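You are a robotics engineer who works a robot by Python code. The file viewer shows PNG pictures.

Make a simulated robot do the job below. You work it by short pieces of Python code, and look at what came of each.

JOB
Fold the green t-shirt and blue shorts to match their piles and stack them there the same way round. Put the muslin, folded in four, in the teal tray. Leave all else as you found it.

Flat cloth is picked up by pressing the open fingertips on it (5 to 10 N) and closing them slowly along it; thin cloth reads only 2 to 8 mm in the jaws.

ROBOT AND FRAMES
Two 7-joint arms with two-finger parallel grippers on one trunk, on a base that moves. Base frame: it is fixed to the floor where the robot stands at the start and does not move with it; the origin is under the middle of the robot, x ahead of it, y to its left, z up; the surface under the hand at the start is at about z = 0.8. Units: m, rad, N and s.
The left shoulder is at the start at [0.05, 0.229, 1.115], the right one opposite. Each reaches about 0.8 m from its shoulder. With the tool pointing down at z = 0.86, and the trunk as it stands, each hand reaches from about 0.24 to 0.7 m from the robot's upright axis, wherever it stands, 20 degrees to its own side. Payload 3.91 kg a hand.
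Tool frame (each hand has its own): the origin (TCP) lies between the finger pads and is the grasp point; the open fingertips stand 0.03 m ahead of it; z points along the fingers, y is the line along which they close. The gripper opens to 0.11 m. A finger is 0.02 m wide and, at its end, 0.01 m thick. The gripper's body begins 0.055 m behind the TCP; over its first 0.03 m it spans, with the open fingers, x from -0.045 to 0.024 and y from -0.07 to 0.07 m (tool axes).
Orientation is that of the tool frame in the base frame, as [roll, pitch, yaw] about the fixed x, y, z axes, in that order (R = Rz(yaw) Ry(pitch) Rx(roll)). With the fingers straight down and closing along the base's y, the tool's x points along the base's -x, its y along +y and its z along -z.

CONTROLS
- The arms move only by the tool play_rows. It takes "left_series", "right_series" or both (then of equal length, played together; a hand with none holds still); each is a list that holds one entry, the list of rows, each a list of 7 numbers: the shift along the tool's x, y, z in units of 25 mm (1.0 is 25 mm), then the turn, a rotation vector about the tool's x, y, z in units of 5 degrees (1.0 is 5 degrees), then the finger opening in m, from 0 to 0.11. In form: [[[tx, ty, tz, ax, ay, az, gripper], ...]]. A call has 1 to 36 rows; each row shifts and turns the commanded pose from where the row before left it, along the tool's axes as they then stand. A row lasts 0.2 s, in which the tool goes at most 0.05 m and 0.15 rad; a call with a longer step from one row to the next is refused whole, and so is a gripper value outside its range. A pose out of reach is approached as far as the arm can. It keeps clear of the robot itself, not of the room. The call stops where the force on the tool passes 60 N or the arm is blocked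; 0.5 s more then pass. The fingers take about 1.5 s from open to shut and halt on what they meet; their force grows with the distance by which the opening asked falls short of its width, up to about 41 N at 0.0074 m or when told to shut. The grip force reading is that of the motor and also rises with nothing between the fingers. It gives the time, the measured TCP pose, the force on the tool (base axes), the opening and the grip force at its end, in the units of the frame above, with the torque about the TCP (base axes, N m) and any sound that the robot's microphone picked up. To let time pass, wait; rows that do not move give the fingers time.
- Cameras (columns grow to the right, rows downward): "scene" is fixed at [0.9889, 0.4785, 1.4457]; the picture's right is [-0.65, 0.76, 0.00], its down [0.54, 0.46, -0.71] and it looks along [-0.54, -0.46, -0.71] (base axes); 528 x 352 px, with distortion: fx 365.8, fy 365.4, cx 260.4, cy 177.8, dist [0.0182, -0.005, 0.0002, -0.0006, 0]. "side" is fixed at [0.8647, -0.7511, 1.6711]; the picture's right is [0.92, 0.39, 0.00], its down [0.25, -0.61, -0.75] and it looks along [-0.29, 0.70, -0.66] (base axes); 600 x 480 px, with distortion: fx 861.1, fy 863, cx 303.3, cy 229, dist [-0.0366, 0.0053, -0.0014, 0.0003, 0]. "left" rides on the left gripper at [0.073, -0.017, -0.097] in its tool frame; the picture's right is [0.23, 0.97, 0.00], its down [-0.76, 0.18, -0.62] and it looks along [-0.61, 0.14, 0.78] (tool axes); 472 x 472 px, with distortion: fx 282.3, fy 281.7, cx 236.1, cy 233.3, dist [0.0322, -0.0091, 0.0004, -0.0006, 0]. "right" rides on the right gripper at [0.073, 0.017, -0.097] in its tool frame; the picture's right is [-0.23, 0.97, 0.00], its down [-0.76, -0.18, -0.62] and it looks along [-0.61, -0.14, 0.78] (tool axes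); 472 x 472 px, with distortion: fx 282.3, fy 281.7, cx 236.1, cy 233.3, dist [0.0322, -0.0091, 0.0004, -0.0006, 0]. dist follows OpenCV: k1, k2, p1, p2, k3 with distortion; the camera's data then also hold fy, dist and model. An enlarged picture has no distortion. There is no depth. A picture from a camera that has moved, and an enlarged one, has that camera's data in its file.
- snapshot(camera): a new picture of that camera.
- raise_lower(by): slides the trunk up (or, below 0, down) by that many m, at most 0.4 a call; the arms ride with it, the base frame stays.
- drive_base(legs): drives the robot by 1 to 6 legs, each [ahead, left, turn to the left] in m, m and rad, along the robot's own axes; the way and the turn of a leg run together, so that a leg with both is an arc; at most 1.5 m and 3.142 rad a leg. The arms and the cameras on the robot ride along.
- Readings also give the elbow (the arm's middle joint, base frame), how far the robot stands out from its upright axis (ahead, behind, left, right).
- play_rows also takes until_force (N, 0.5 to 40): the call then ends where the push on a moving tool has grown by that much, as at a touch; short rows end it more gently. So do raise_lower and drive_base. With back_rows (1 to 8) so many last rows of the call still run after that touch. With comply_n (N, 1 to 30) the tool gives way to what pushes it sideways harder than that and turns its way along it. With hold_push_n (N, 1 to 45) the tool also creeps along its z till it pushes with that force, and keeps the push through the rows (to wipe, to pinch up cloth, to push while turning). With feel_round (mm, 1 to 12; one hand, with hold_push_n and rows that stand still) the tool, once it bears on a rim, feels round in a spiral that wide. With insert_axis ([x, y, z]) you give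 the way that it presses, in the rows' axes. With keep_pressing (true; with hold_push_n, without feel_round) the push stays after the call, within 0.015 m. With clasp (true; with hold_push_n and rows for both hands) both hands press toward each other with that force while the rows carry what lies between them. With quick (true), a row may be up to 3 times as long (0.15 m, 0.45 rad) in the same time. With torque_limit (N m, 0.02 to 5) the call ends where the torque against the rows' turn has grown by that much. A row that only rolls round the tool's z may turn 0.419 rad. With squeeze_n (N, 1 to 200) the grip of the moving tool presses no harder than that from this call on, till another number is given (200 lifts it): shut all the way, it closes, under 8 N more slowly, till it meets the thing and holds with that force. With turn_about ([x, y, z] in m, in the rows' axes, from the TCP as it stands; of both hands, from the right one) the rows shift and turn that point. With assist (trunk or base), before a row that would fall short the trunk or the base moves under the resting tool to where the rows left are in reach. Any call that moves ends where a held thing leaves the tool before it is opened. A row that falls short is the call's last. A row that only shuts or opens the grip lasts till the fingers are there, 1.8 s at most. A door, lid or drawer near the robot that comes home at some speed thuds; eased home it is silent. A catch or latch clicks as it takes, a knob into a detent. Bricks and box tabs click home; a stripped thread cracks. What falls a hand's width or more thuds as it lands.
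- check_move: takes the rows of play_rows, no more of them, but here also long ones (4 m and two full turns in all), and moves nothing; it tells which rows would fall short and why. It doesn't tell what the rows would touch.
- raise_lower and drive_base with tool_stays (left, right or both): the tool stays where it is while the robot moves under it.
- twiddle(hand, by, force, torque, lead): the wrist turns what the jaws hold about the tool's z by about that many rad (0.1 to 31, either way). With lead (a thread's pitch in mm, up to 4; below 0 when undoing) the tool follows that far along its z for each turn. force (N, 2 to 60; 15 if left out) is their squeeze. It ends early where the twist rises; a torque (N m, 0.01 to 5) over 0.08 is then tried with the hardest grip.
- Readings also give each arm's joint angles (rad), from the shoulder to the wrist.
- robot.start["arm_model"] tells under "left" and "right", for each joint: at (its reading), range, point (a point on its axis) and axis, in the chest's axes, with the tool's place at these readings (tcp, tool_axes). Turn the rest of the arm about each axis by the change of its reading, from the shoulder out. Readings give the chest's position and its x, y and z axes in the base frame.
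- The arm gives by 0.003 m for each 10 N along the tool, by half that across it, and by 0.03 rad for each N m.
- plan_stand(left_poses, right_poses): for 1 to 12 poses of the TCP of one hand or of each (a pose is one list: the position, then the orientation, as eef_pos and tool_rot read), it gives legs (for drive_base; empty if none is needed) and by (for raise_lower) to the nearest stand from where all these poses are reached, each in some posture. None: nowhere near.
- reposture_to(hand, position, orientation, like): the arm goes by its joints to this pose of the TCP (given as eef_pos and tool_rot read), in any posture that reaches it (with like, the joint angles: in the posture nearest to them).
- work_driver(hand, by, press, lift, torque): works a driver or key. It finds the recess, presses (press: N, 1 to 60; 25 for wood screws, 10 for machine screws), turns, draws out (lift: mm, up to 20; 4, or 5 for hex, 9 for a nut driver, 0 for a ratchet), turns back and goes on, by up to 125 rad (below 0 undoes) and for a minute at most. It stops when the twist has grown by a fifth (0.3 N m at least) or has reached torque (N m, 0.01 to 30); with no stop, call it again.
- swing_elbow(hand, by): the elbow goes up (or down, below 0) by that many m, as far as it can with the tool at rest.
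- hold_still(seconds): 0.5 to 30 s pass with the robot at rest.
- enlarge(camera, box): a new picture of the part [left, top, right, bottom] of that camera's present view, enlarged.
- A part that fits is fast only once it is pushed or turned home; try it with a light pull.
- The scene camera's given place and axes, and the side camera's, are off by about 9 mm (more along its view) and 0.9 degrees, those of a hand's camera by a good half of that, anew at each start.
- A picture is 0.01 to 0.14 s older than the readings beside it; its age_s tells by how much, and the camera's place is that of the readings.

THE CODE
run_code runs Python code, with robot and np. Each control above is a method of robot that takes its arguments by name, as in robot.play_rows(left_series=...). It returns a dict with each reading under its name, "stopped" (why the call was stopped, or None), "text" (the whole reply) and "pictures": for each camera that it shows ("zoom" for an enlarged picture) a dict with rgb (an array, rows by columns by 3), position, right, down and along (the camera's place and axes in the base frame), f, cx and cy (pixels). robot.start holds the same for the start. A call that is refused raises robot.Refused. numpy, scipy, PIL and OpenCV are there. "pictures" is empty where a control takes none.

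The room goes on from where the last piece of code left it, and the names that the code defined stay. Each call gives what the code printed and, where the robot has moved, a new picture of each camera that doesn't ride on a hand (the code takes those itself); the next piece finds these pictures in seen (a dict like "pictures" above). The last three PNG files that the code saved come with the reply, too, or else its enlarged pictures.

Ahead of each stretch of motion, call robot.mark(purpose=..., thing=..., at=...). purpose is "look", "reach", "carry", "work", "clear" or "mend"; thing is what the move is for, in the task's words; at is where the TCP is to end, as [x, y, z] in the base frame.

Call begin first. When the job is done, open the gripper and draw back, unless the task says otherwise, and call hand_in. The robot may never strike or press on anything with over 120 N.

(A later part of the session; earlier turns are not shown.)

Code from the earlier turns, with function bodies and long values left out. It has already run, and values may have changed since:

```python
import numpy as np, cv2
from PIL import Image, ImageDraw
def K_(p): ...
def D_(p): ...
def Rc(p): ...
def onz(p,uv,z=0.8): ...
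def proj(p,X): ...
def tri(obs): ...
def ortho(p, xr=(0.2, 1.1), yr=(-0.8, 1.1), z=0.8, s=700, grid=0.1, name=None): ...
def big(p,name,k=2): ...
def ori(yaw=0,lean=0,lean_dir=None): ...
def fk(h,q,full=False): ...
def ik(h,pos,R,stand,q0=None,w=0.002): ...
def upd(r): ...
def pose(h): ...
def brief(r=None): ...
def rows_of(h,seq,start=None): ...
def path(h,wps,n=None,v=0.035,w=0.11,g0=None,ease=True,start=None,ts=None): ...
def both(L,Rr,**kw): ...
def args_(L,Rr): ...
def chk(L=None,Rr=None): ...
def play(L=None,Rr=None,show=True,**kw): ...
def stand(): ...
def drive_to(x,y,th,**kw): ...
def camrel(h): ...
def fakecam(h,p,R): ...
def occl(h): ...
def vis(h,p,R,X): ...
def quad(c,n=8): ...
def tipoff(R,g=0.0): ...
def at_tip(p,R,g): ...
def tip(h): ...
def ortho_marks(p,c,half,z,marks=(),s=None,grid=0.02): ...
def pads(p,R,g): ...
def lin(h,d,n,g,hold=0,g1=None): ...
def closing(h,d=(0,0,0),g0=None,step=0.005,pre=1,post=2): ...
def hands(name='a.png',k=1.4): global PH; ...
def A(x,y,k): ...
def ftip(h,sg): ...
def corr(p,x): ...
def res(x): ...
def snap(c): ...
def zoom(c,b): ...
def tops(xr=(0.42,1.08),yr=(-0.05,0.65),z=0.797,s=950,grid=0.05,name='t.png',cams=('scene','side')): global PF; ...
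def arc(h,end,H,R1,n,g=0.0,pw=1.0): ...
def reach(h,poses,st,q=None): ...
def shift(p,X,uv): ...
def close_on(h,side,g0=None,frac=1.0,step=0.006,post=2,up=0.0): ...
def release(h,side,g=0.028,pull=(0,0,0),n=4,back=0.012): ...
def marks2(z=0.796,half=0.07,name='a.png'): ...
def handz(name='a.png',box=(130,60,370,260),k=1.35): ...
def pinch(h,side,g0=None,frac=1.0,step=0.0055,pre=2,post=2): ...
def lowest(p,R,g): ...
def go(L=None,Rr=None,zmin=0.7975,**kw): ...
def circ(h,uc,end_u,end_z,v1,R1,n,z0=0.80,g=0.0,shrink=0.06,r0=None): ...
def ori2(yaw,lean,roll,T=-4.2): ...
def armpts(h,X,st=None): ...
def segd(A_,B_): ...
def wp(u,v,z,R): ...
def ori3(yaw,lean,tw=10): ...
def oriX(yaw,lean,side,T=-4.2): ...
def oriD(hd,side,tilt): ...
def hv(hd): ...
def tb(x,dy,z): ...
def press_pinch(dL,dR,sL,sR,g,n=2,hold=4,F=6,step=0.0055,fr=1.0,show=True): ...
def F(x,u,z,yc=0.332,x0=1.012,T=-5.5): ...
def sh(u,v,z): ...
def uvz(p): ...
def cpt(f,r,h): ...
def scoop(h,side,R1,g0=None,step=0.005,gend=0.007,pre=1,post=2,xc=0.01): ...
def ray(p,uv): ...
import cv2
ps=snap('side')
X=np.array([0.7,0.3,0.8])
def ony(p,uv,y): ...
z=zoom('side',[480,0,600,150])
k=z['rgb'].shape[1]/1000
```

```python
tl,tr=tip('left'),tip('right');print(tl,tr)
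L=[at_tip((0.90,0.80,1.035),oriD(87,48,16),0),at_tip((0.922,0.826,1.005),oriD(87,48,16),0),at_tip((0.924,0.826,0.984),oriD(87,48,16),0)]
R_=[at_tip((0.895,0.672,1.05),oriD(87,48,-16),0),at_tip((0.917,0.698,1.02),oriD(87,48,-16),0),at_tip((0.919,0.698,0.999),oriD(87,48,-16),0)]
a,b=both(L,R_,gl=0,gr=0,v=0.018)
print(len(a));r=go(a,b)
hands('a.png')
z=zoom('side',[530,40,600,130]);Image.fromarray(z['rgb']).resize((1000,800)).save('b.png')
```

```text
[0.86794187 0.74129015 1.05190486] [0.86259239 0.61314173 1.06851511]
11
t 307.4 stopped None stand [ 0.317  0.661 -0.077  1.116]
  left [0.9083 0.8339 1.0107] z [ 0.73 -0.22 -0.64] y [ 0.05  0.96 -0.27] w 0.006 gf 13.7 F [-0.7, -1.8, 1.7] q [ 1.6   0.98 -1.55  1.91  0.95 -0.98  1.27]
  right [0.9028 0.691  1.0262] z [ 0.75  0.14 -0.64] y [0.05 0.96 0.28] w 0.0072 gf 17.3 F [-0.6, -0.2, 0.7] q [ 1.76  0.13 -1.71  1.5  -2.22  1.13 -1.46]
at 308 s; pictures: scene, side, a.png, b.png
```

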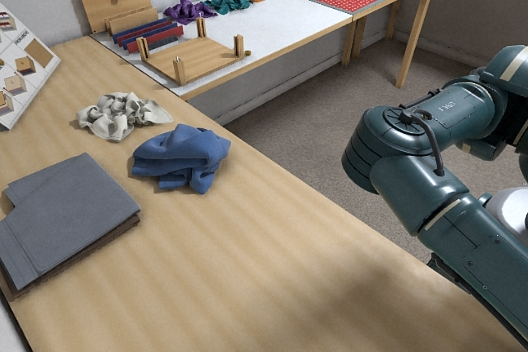

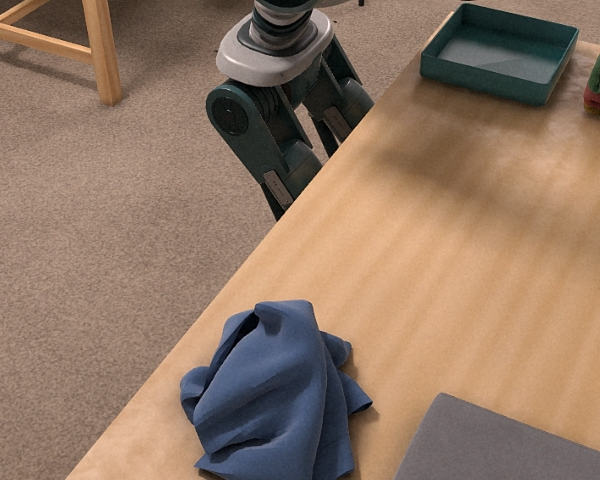

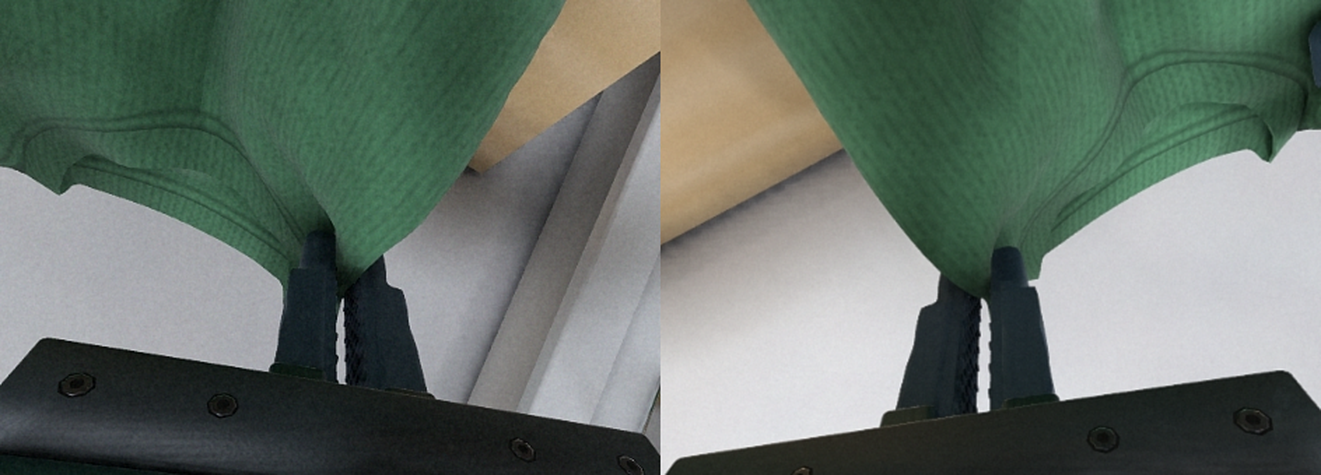

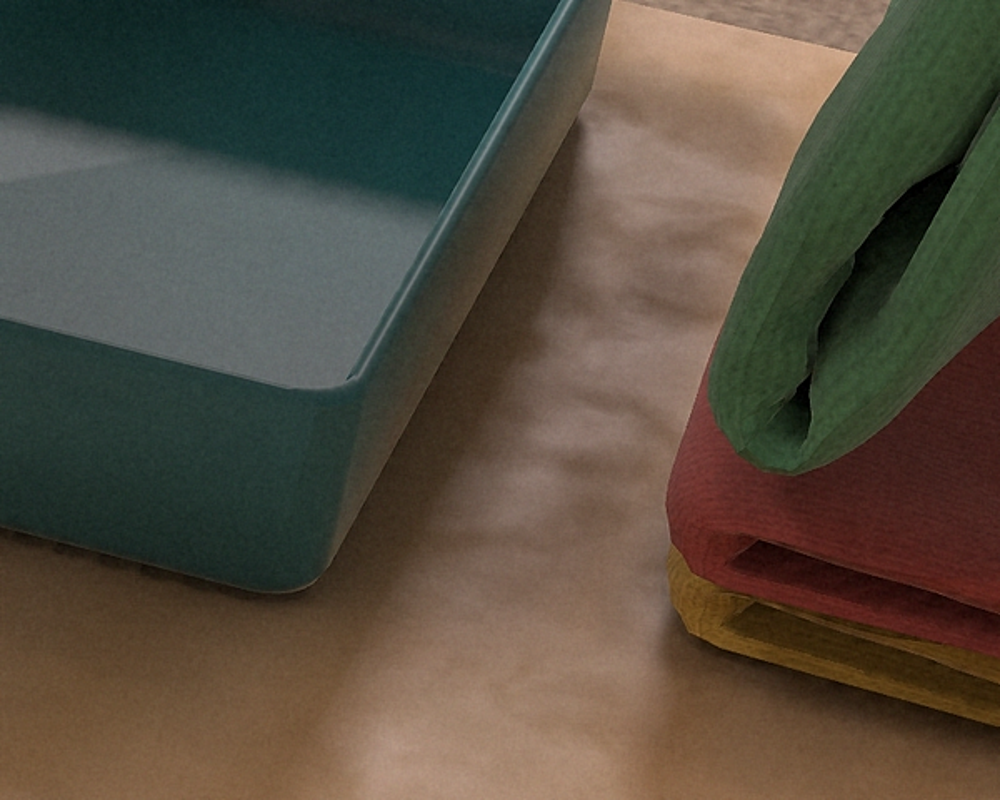

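```python
robot.mark(purpose='carry',thing='green t-shirt',at=[1.01,0.826,0.875])
def ap(f,r): f=np.radians(f);return 0.846+r*np.cos(f),0.845+r*np.sin(f)
L=[];R_=[]
for i,(f,r,s) in enumerate([(62,0.162,0.0),(46,0.166,0.25),(30,0.172,0.5),(14,0.178,0.78),(0,0.182,1.0)]):
    x,zz=ap(f,r);ln=48-11*s
    R_.append(at_tip((x,0.695-0.005*s,zz),oriD(87,ln+1*s,-16),0))
    L.append(at_tip((x+0.004-0.015*s,0.823-0.006*s,zz-0.014*(1-s)),oriD(87,ln,16),0))
a,b=both(L,R_,gl=0,gr=0,v=0.02)
print(len(a));r=go(a,b);print(tip('left'),tip('right'))
hands('a.png')
z=zoom('side',[530,40,600,130]);Image.fromarray(z['rgb']).resize((1000,800)).save('b.png')
```

```text
14
t 311.3 stopped None stand [ 0.316  0.661 -0.077  1.116]
  left [1.0078 0.8253 0.8761] z [ 0.59 -0.25 -0.76] y [ 0.05  0.96 -0.28] w 0.006 gf 14.1 F [-0.5, -0.6, 4.0] q [ 1.4   0.66 -1.6   1.24  1.24 -0.74  0.84]
  right [1.0165 0.6827 0.8741] z [ 0.63  0.18 -0.76] y [0.05 0.96 0.27] w 0.0072 gf 17.6 F [-0.4, -0.7, 2.4] q [ 1.42 -0.19 -1.69  0.53 -1.92  0.75 -2.16]
[1.01760671 0.81648255 0.84735838] [1.0275401  0.69024679 0.84544407]
at 312 s; pictures: scene, side, a.png, b.png
```

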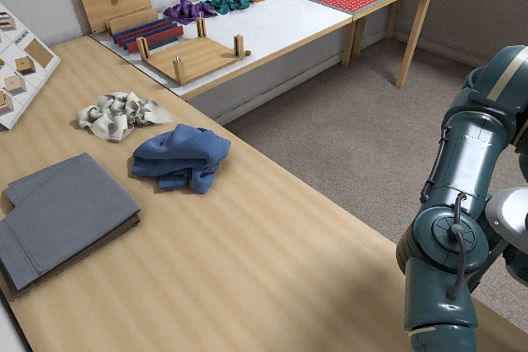

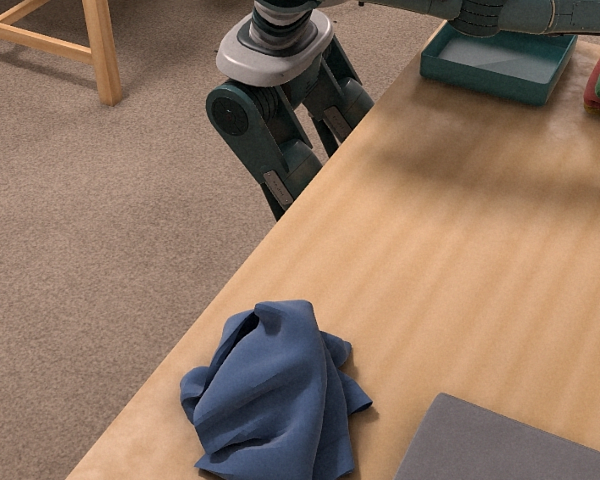

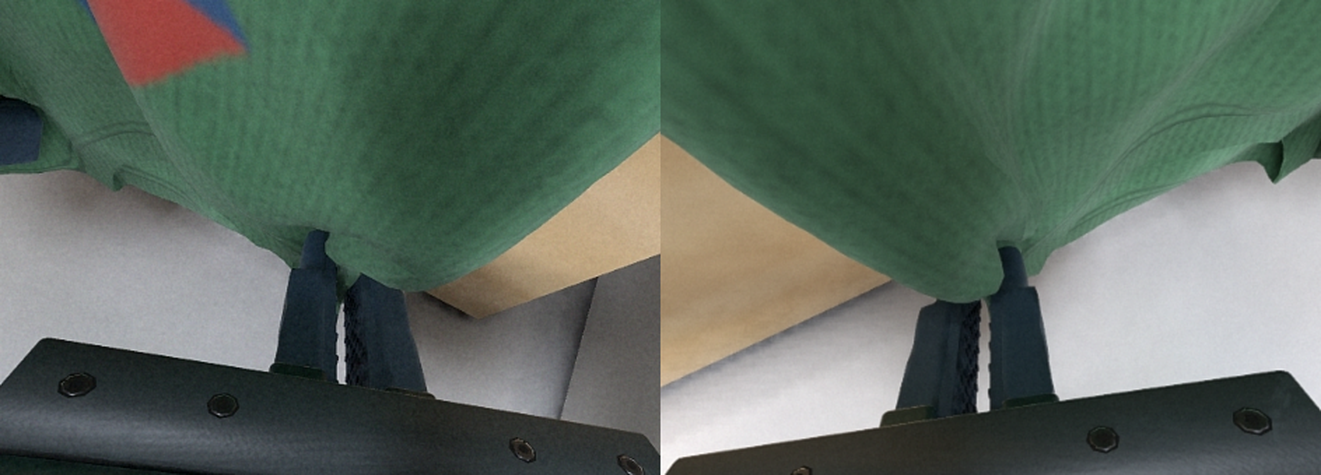

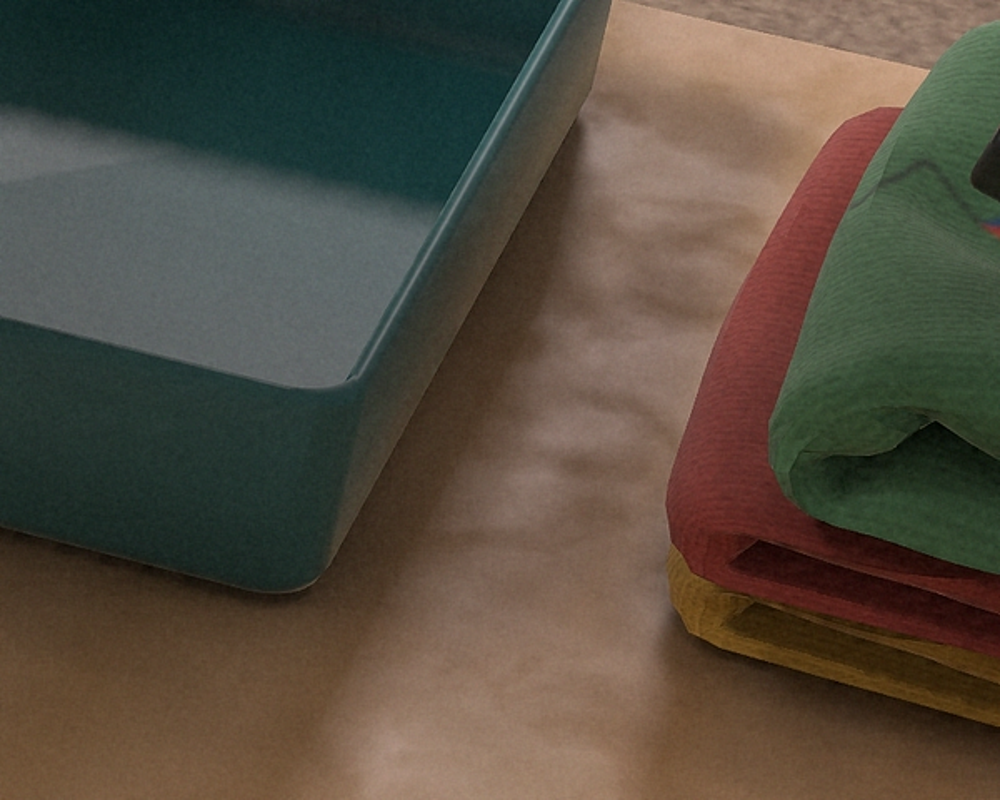

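```python
robot.mark(purpose='clear',thing='green t-shirt',at=[0.96,0.85,0.96])
out={}
for h,s in(('left',1),('right',-1)):
    p,R=pose(h);X=[]
    for i,gi in enumerate((0.012,0.022,0.032,0.040,0.040)):
        X.append((p+R.apply([0,s*(gi-0.006)/2,0])+[0,0,0.003+0.002*i],R,gi))
    q=X[-1][0];R2=oriD(87,24,s*18)
    X+=path(h,[(q+[-0.006,s*0.012,0.02],R,0.04),(q+[-0.045,s*0.02,0.085],R2,0.04)],start=(q,R),g0=0.04,n=7)
    out[h]=X
r=go(out['left'],out['right'])
hands('a.png')
ims=[np.array(ortho(snap(h),(0.8,1.12),(0.62,0.92),0.85,2200,0.02)) for h in('left','right')]
Image.fromarray(np.hstack(ims)).save('b.png')
```

```text
t 314.9 stopped None stand [ 0.317  0.661 -0.077  1.116]
  left [0.9644 0.8619 0.9663] z [ 0.38 -0.3  -0.87] y [ 0.06  0.95 -0.31] w 0.0401 gf 0.1 F [-0.3, -1.2, 0.7] q [ 1.57  0.78 -1.51  1.31  1.59 -1.11  0.6 ]
  right [0.9716 0.6458 0.9651] z [ 0.42  0.27 -0.87] y [0.05 0.95 0.31] w 0.0401 gf 0.0 F [-0.2, -0.1, -0.2] q [ 1.59  0.06 -1.56  0.89 -1.66  1.09 -2.25]
at 315 s; pictures: scene, side, a.png, b.png
```

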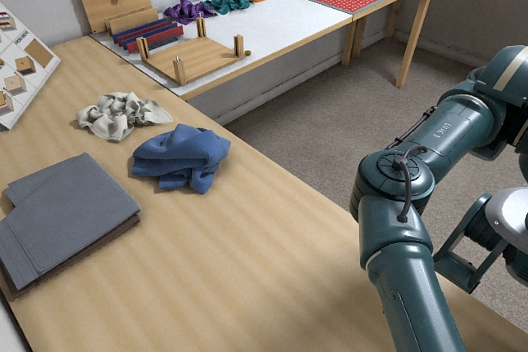

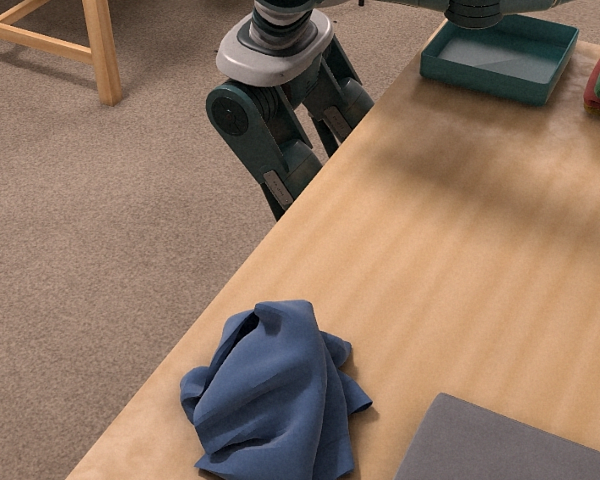

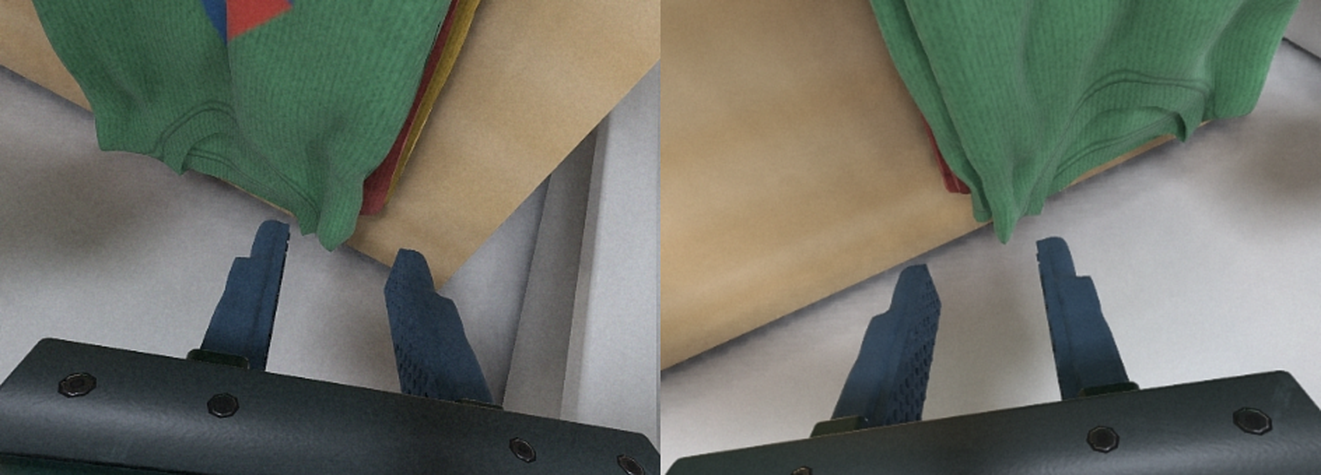

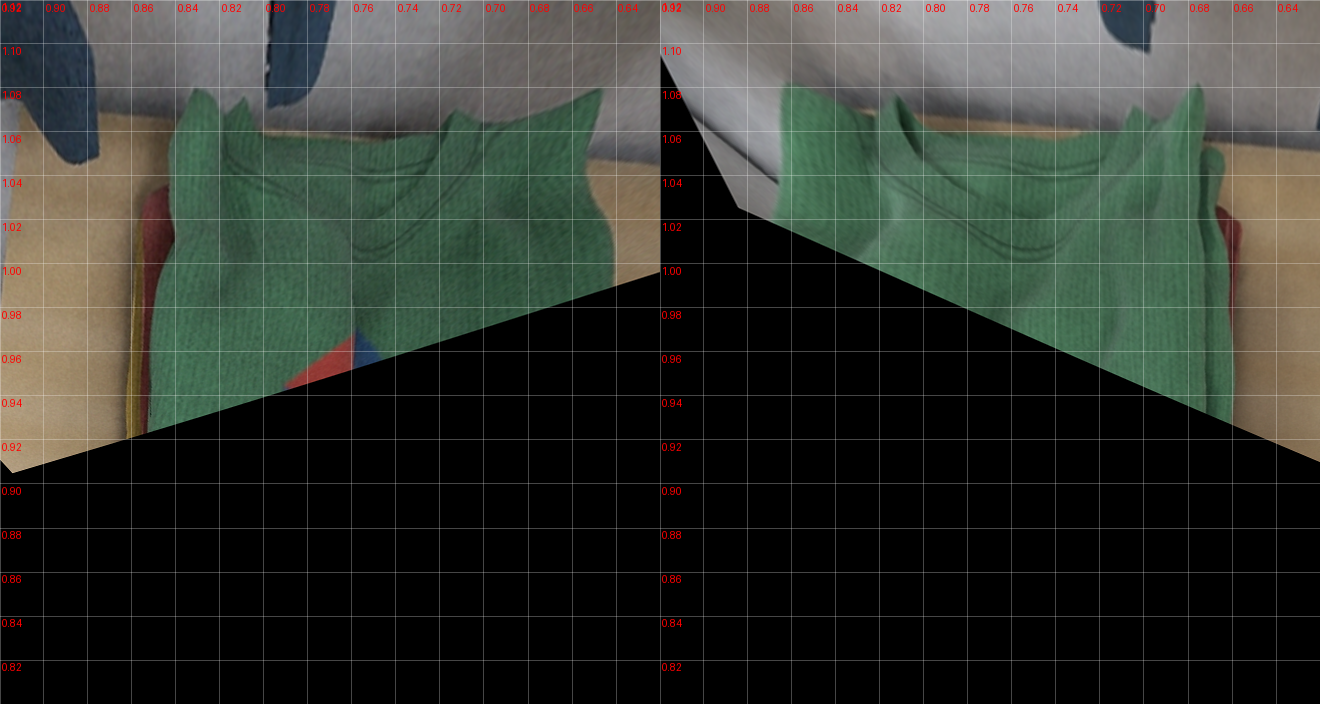

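```python
robot.mark(purpose='clear',thing='green t-shirt',at=[0.86,0.87,1.03])
L=[at_tip((0.87,0.865,1.0),oriD(86,22,12),0.04)];R_=[at_tip((0.87,0.59,1.0),oriD(86,22,-14),0.04)]
a,b=both(L,R_,gl=0.04,gr=0.04)
r=go(a,b)
zl=zoom('left',[20,0,330,250]);zr=zoom('right',[170,0,472,250])
Image.fromarray(np.hstack([zl['rgb'],zr['rgb']])).resize((1600,800),Image.LANCZOS).save('a.png')
ims=[np.array(ortho(snap(h),(0.8,1.12),(0.62,0.92),0.85,2200,0.02)) for h in('left','right')]
Image.fromarray(np.hstack(ims)).save('b.png')
```

```text
t 316.7 stopped None stand [ 0.317  0.661 -0.077  1.114]
  left [0.8685 0.8717 1.0302] z [ 0.36 -0.22 -0.91] y [ 0.06  0.98 -0.21] w 0.0401 gf 0.2 F [-0.1, -1.0, 0.9] q [ 1.75  0.99 -1.52  1.73  1.57 -1.33  0.82]
  right [0.8684 0.582  1.0305] z [ 0.39  0.2  -0.9 ] y [0.07 0.97 0.24] w 0.0401 gf 0.1 F [-0.2, 0.2, 0.0] q [ 1.75  0.42 -1.55  1.52 -1.65  1.29 -1.96]
at 317 s; pictures: scene, side, a.png, b.png
```

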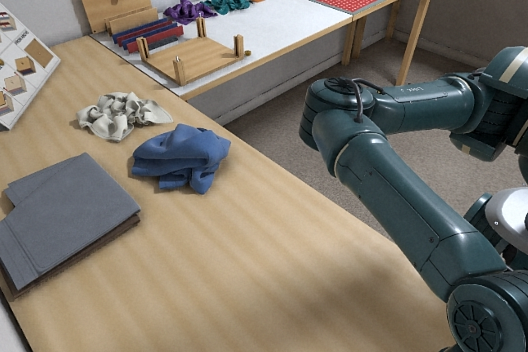

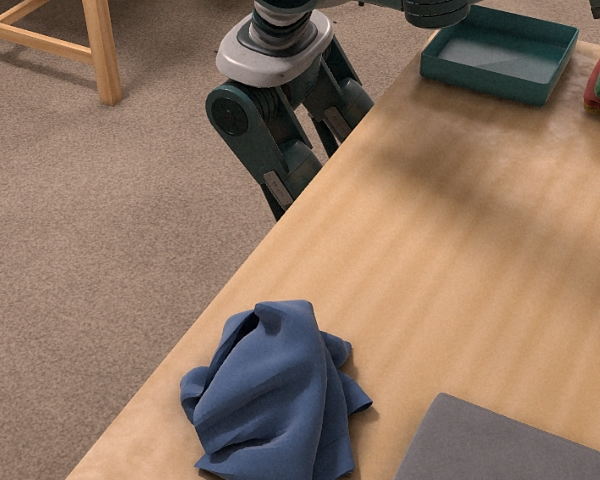

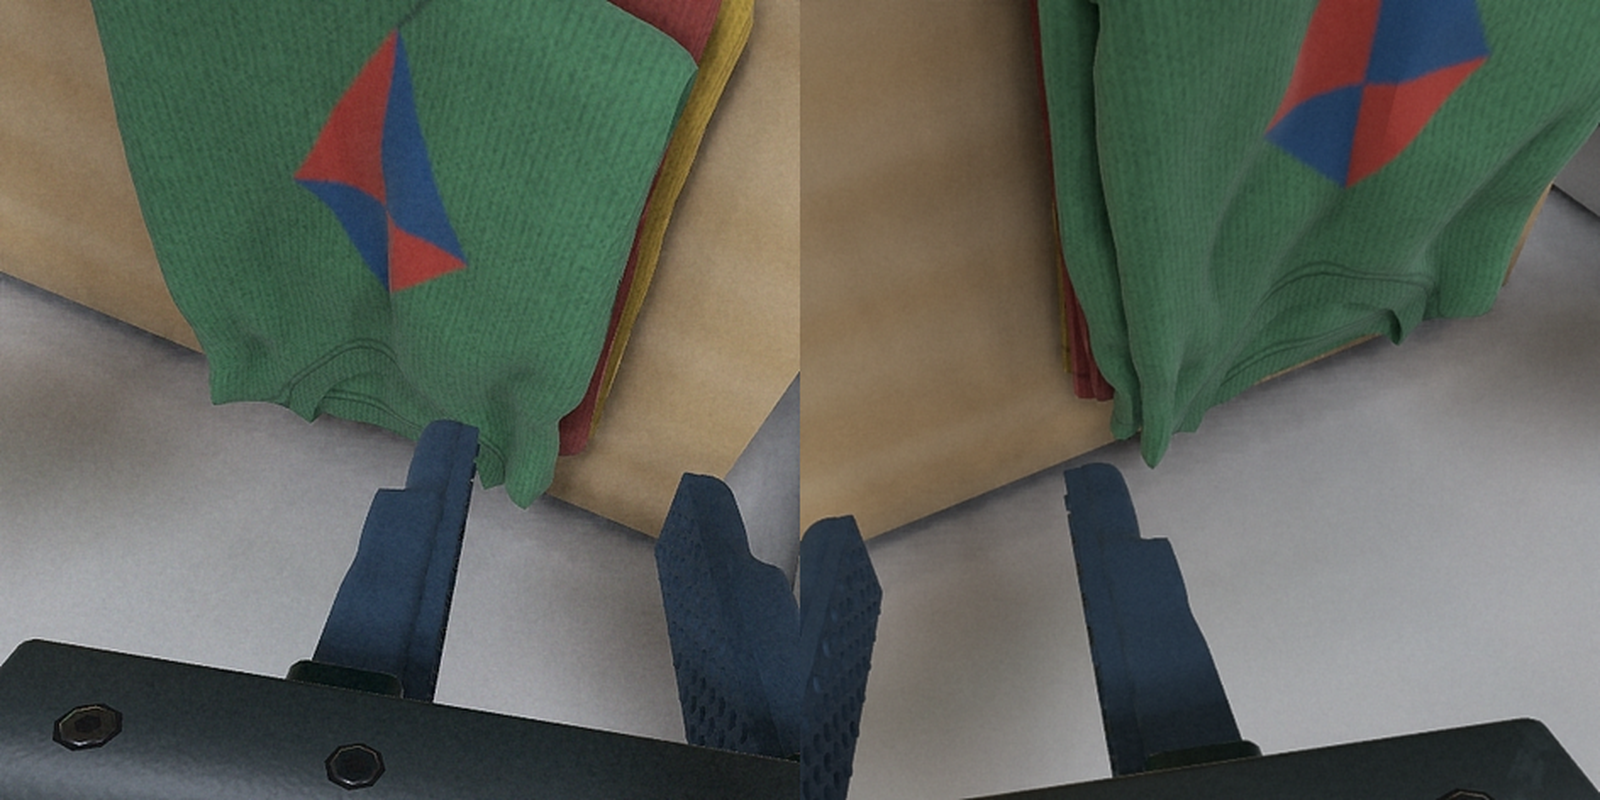

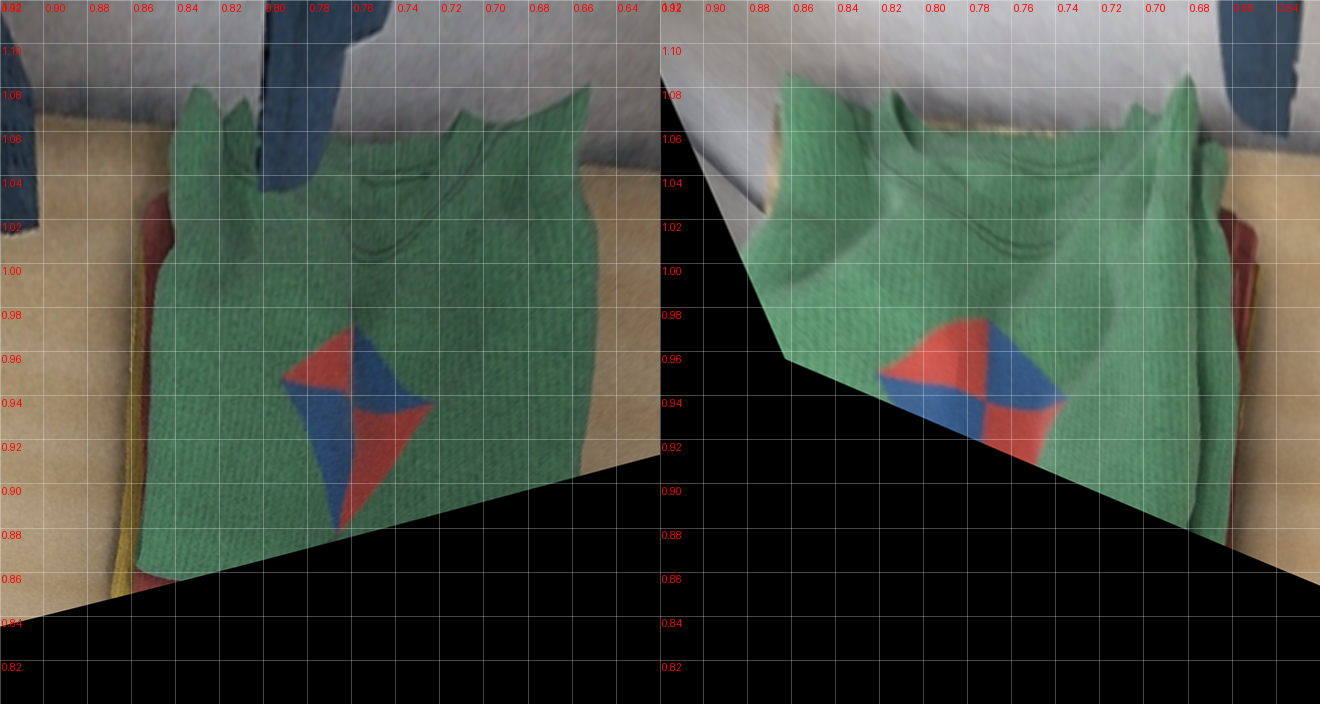

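```python
z1=zoom('scene',[120,110,245,205]);z2=zoom('side',[165,285,385,480])
Image.fromarray(z1['rgb']).resize((1320,880),Image.LANCZOS).save('a.png');Image.fromarray(z2['rgb']).resize((1100,880),Image.LANCZOS).save('b.png')
z3=zoom('scene',[0,140,160,310]);Image.fromarray(z3['rgb']).resize((1320,880),Image.LANCZOS).save('t.png')
```

```text
at 317 s; pictures: a.png, b.png, t.png
```

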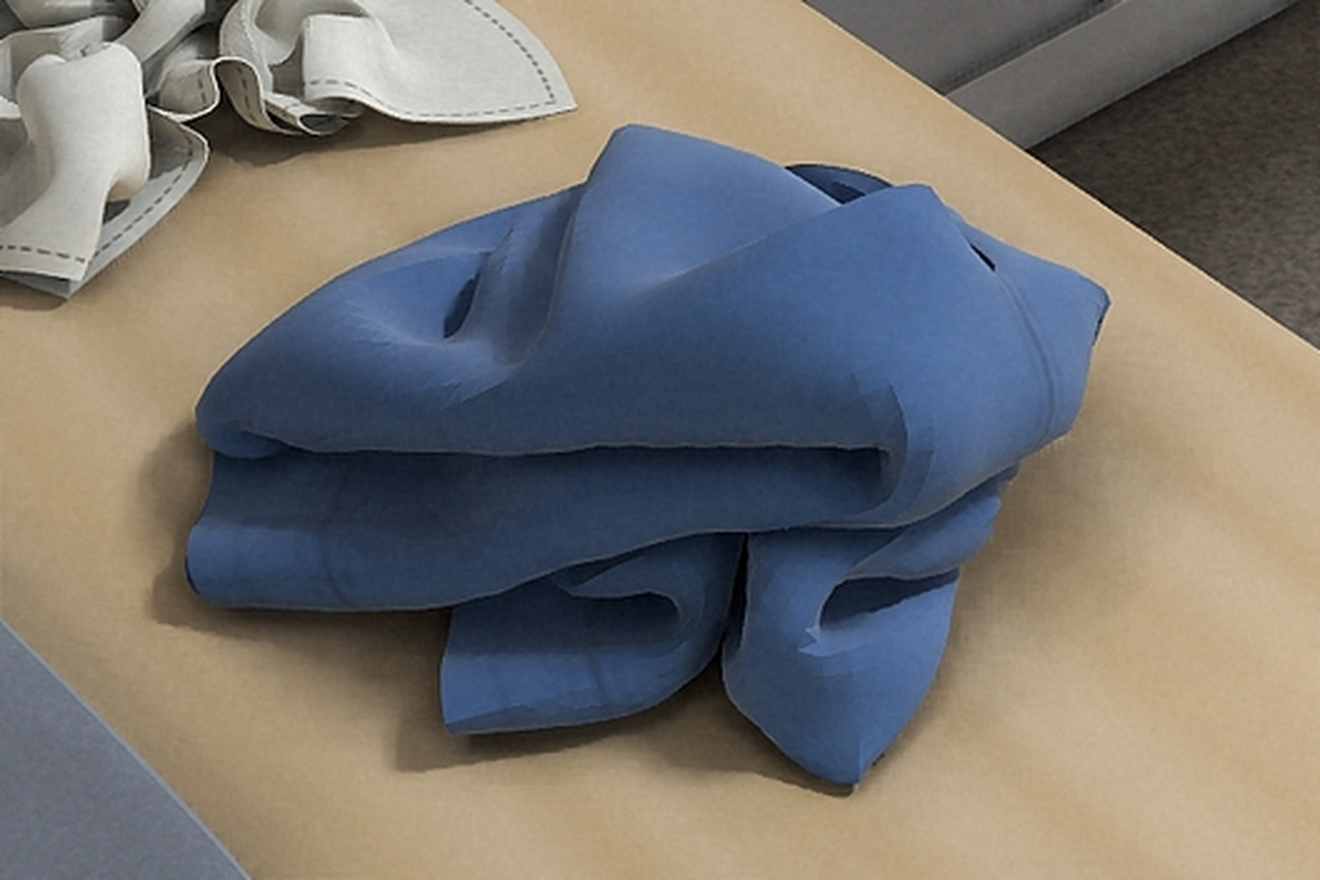

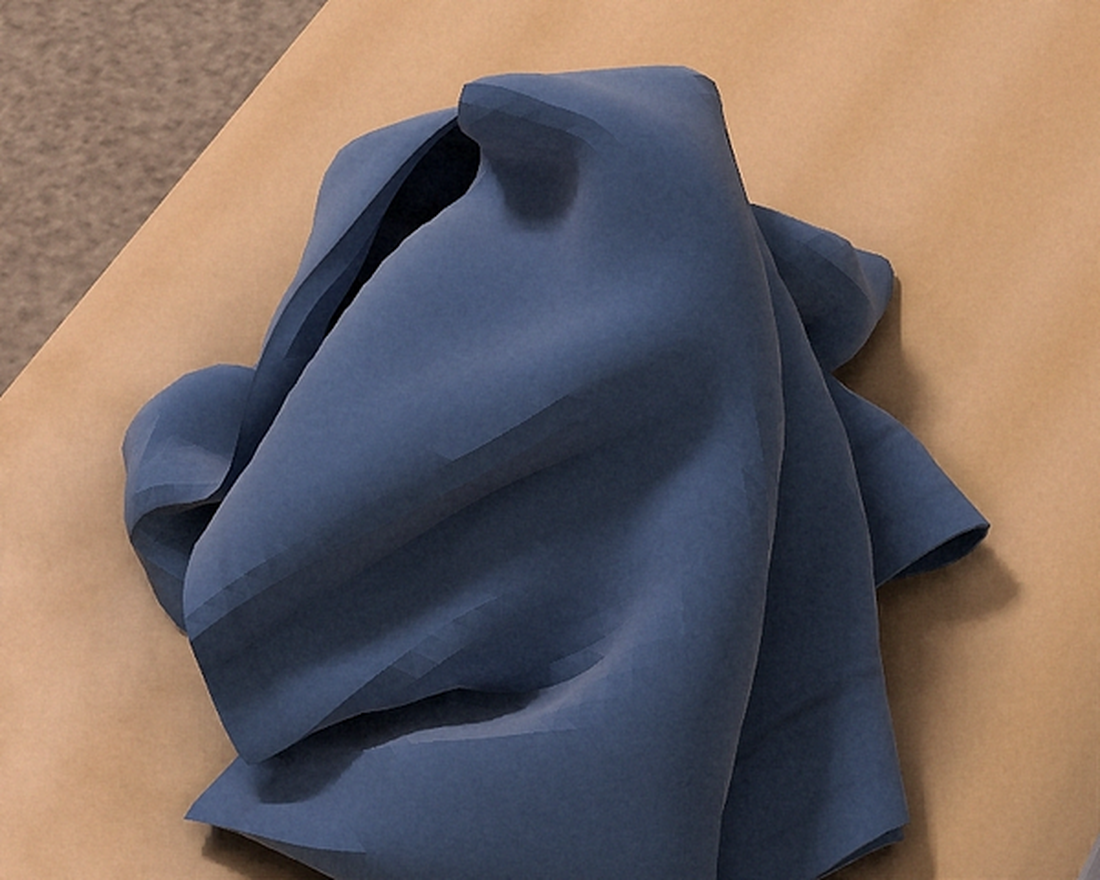

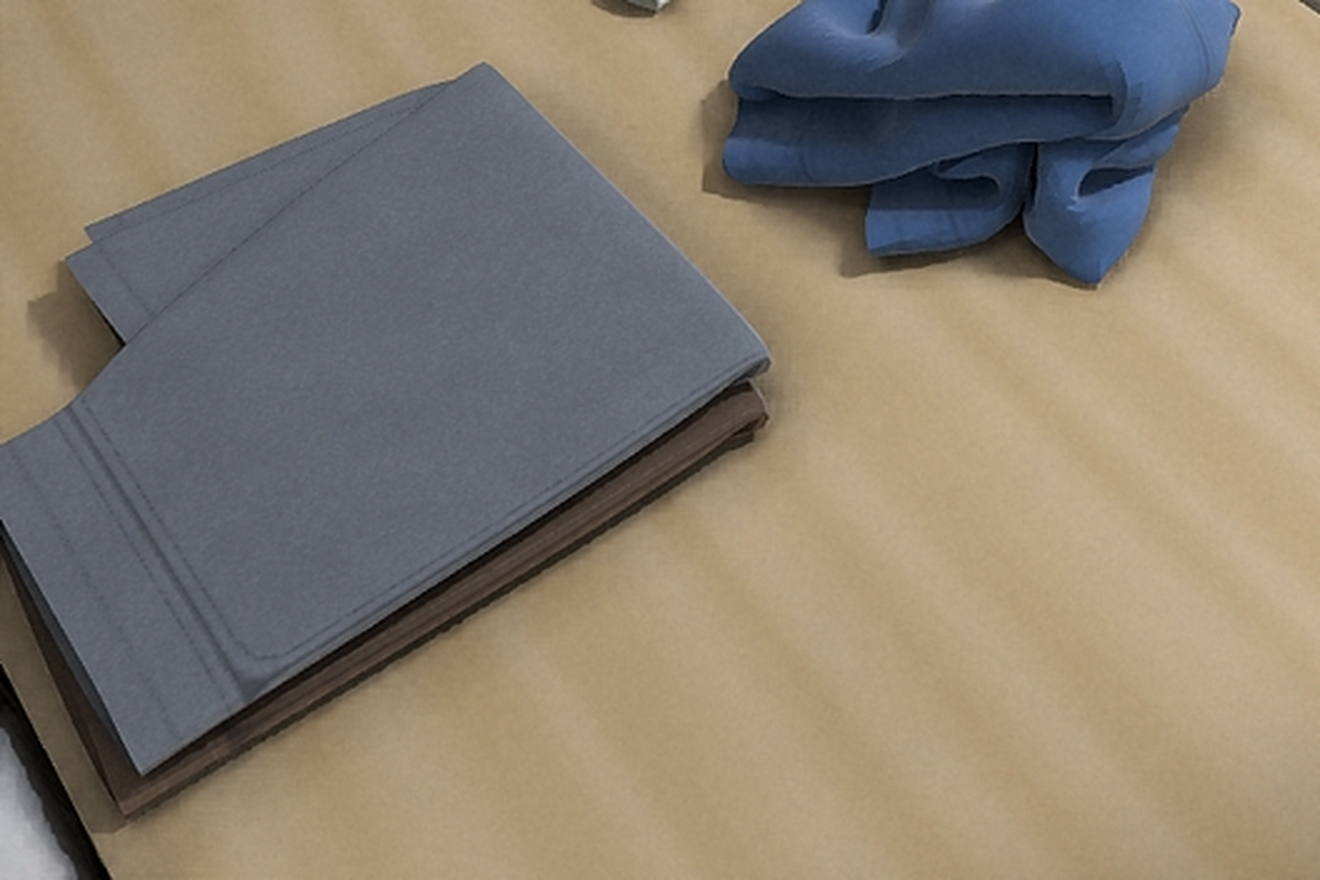

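```python
k1=z1['rgb'].shape[1]/1320;k2=z2['rgb'].shape[1]/1100
for nm,a,b in(('A',(190,560),(905,825)),('B',(445,725),(988,527)),('C',(855,785),(890,265)),('top1',(930,188),(465,88)),('top2',(628,127),(190,625))):
    print(nm,tri([(z1,np.array(a)*k1),(z2,np.array(b)*k2)]))
ps=snap('scene')
for uv in((184,91),(260,57),(352,15)): print('bench',onz(ps,uv,0.79).round(3))
print('leg',onz(ps,(403,87),0.0).round(3),onz(ps,(350,63),0.0).round(3))
tops(xr=(0.38,1.08),yr=(-0.65,0.1),z=0.81,s=1000)
```

```text
A (array([ 0.69922711, -0.20009576,  0.80723203]), [2.557256856425062, 3.539408570200238])
B (array([ 0.68964768, -0.10079414,  0.805168  ]), [0.02782107770794095, 0.05121087876895986])
C (array([ 0.62903584, -0.01238467,  0.7955458 ]), [0.32887978953678776, 0.3507472556825057])
top1 (array([ 0.52493567, -0.07974038,  0.89505237]), [0.5767865131415338, 0.7334672466073265])
top2 (array([ 0.51241766, -0.23105291,  0.83371559]), [0.48659073099438094, 0.7589889690482904])
bench [ 0.351 -0.408  0.79 ]
bench [ 0.005 -0.375  0.79 ]
bench [-0.575 -0.323  0.79 ]
leg [-1.521 -0.291  0.   ] [-1.581 -0.781  0.   ]
at 317 s; pictures: t.png
```

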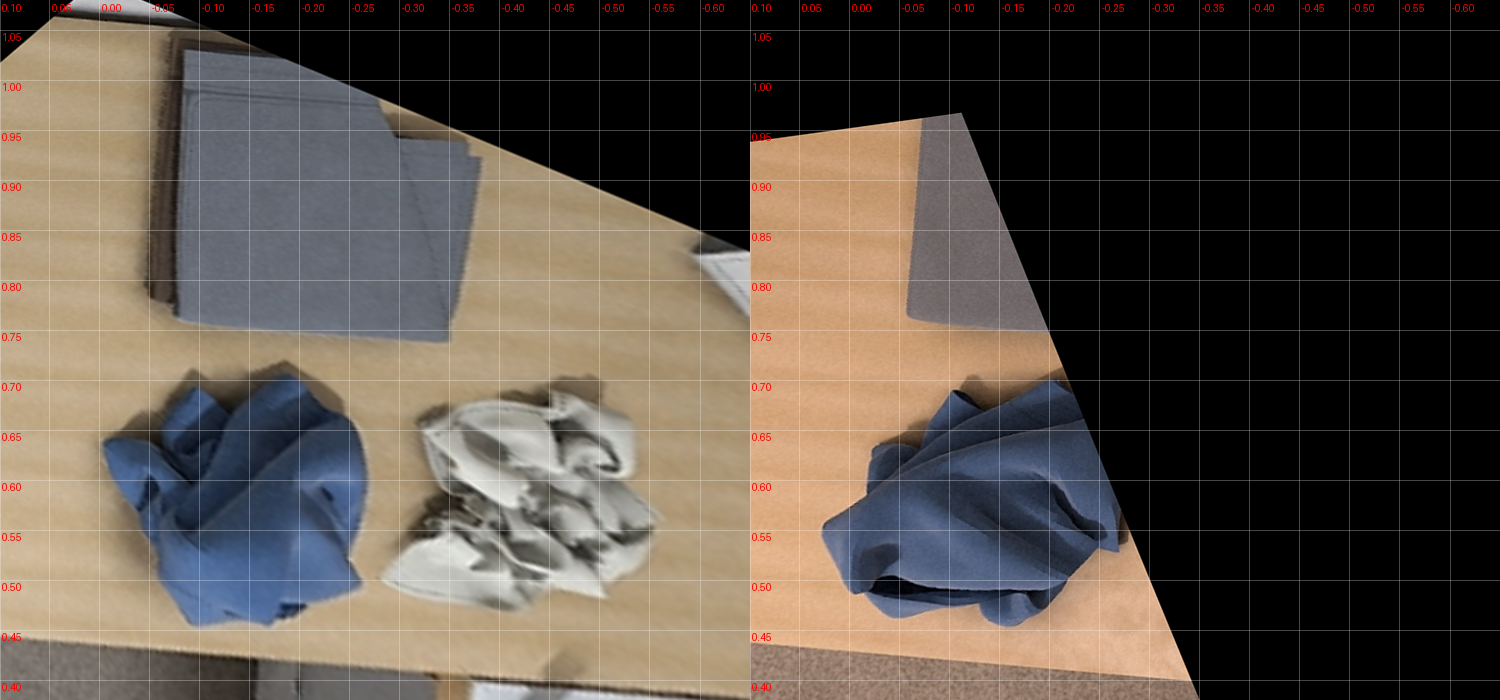

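```python
robot.mark(purpose='reach',thing='blue shorts',at=[0.82,-0.13,1.03])
drive_to(0.268,-0.05,-0.078);brief()
hands('a.png')
ims=[np.array(ortho(snap(h),(0.72,1.08),(-0.42,0.0),0.82,1800,0.02)) for h in('right',)]
Image.fromarray(np.hstack(ims)).save('b.png')
```

```text
t 323.2 stopped None stand [ 0.272 -0.038 -0.071  1.114]
  left [0.8225 0.1762 1.0305] z [ 0.36 -0.22 -0.91] y [ 0.06  0.98 -0.21] w 0.0401 gf 0.1 F [0.0, -1.0, 0.9] q [ 1.74  0.99 -1.52  1.73  1.57 -1.33  0.82]
  right [ 0.8233 -0.1134  1.0301] z [ 0.38  0.2  -0.9 ] y [0.06 0.97 0.24] w 0.0401 gf 0.1 F [-0.4, -0.5, 0.6] q [ 1.75  0.42 -1.55  1.53 -1.65  1.29 -1.96]
at 323 s; pictures: scene, side, a.png, b.png
```

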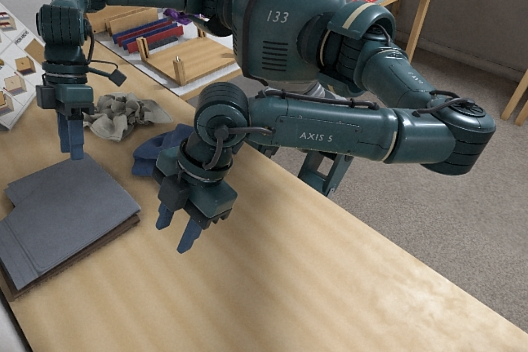

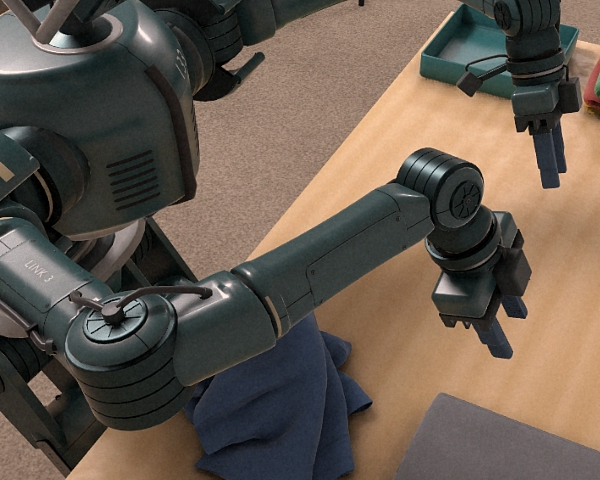

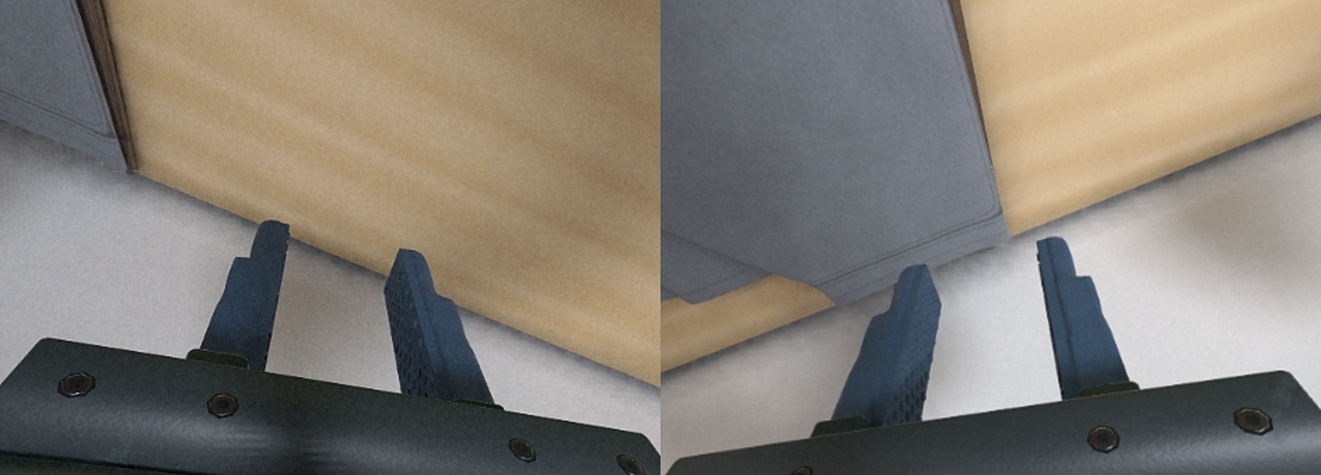

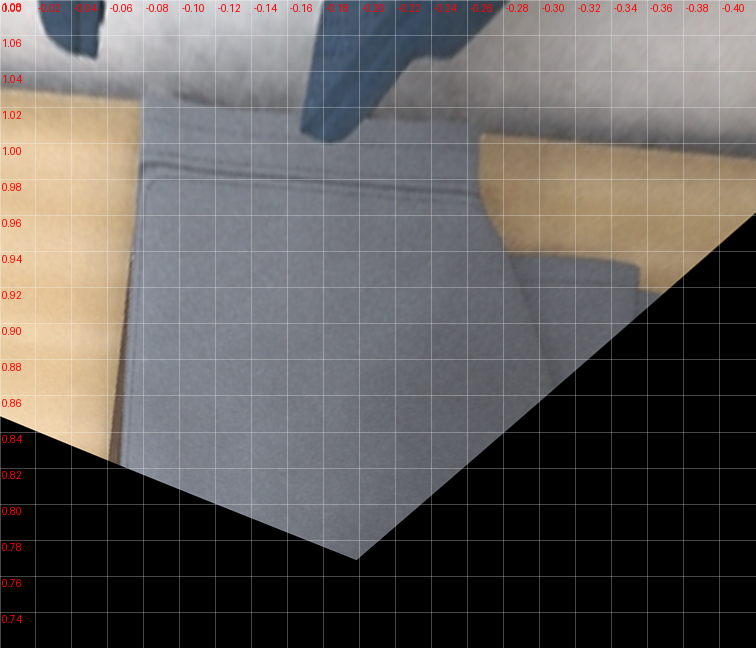

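```python
robot.mark(purpose='reach',thing='blue shorts',at=[0.69,-0.2,1.0])
L=[at_tip((0.70,0.0,0.97),oriD(47,12,8),0.04)];R_=[at_tip((0.68,-0.215,0.97),oriD(-20,-5,0),0.04)]
a,b=both(L,R_,gl=0.04,gr=0.04)
print(len(a));r=go(a,b)
pl,pr=snap('left'),snap('right')
Image.fromarray(np.hstack([pl['rgb'][:340],pr['rgb'][:340]])).resize((1888,680),Image.LANCZOS).save('a.png')
ims=[np.array(ortho(p,(0.44,0.78),(-0.34,0.04),0.81,2000,0.02)) for p in(pl,pr)]
Image.fromarray(np.hstack(ims)).save('b.png')
```

```text
22
t 328.1 stopped None stand [ 0.272 -0.037 -0.071  1.114]
  left [0.7059 0.0013 1.0009] z [ 0.06 -0.24 -0.97] y [ 0.68  0.72 -0.14] w 0.0401 gf 0.1 F [-0.1, -0.3, 0.4] q [ 1.71  0.62 -1.5   1.89  1.72 -1.42  0.61]
  right [ 0.6811 -0.2111  1.0011] z [ 0.03  0.08 -1.  ] y [ 0.94 -0.34  0.  ] w 0.0401 gf 0.1 F [0.0, 0.3, 0.1] q [ 1.78  0.76 -1.58  1.93 -1.37  1.56 -0.12]
at 328 s; pictures: scene, side, a.png, b.png
```

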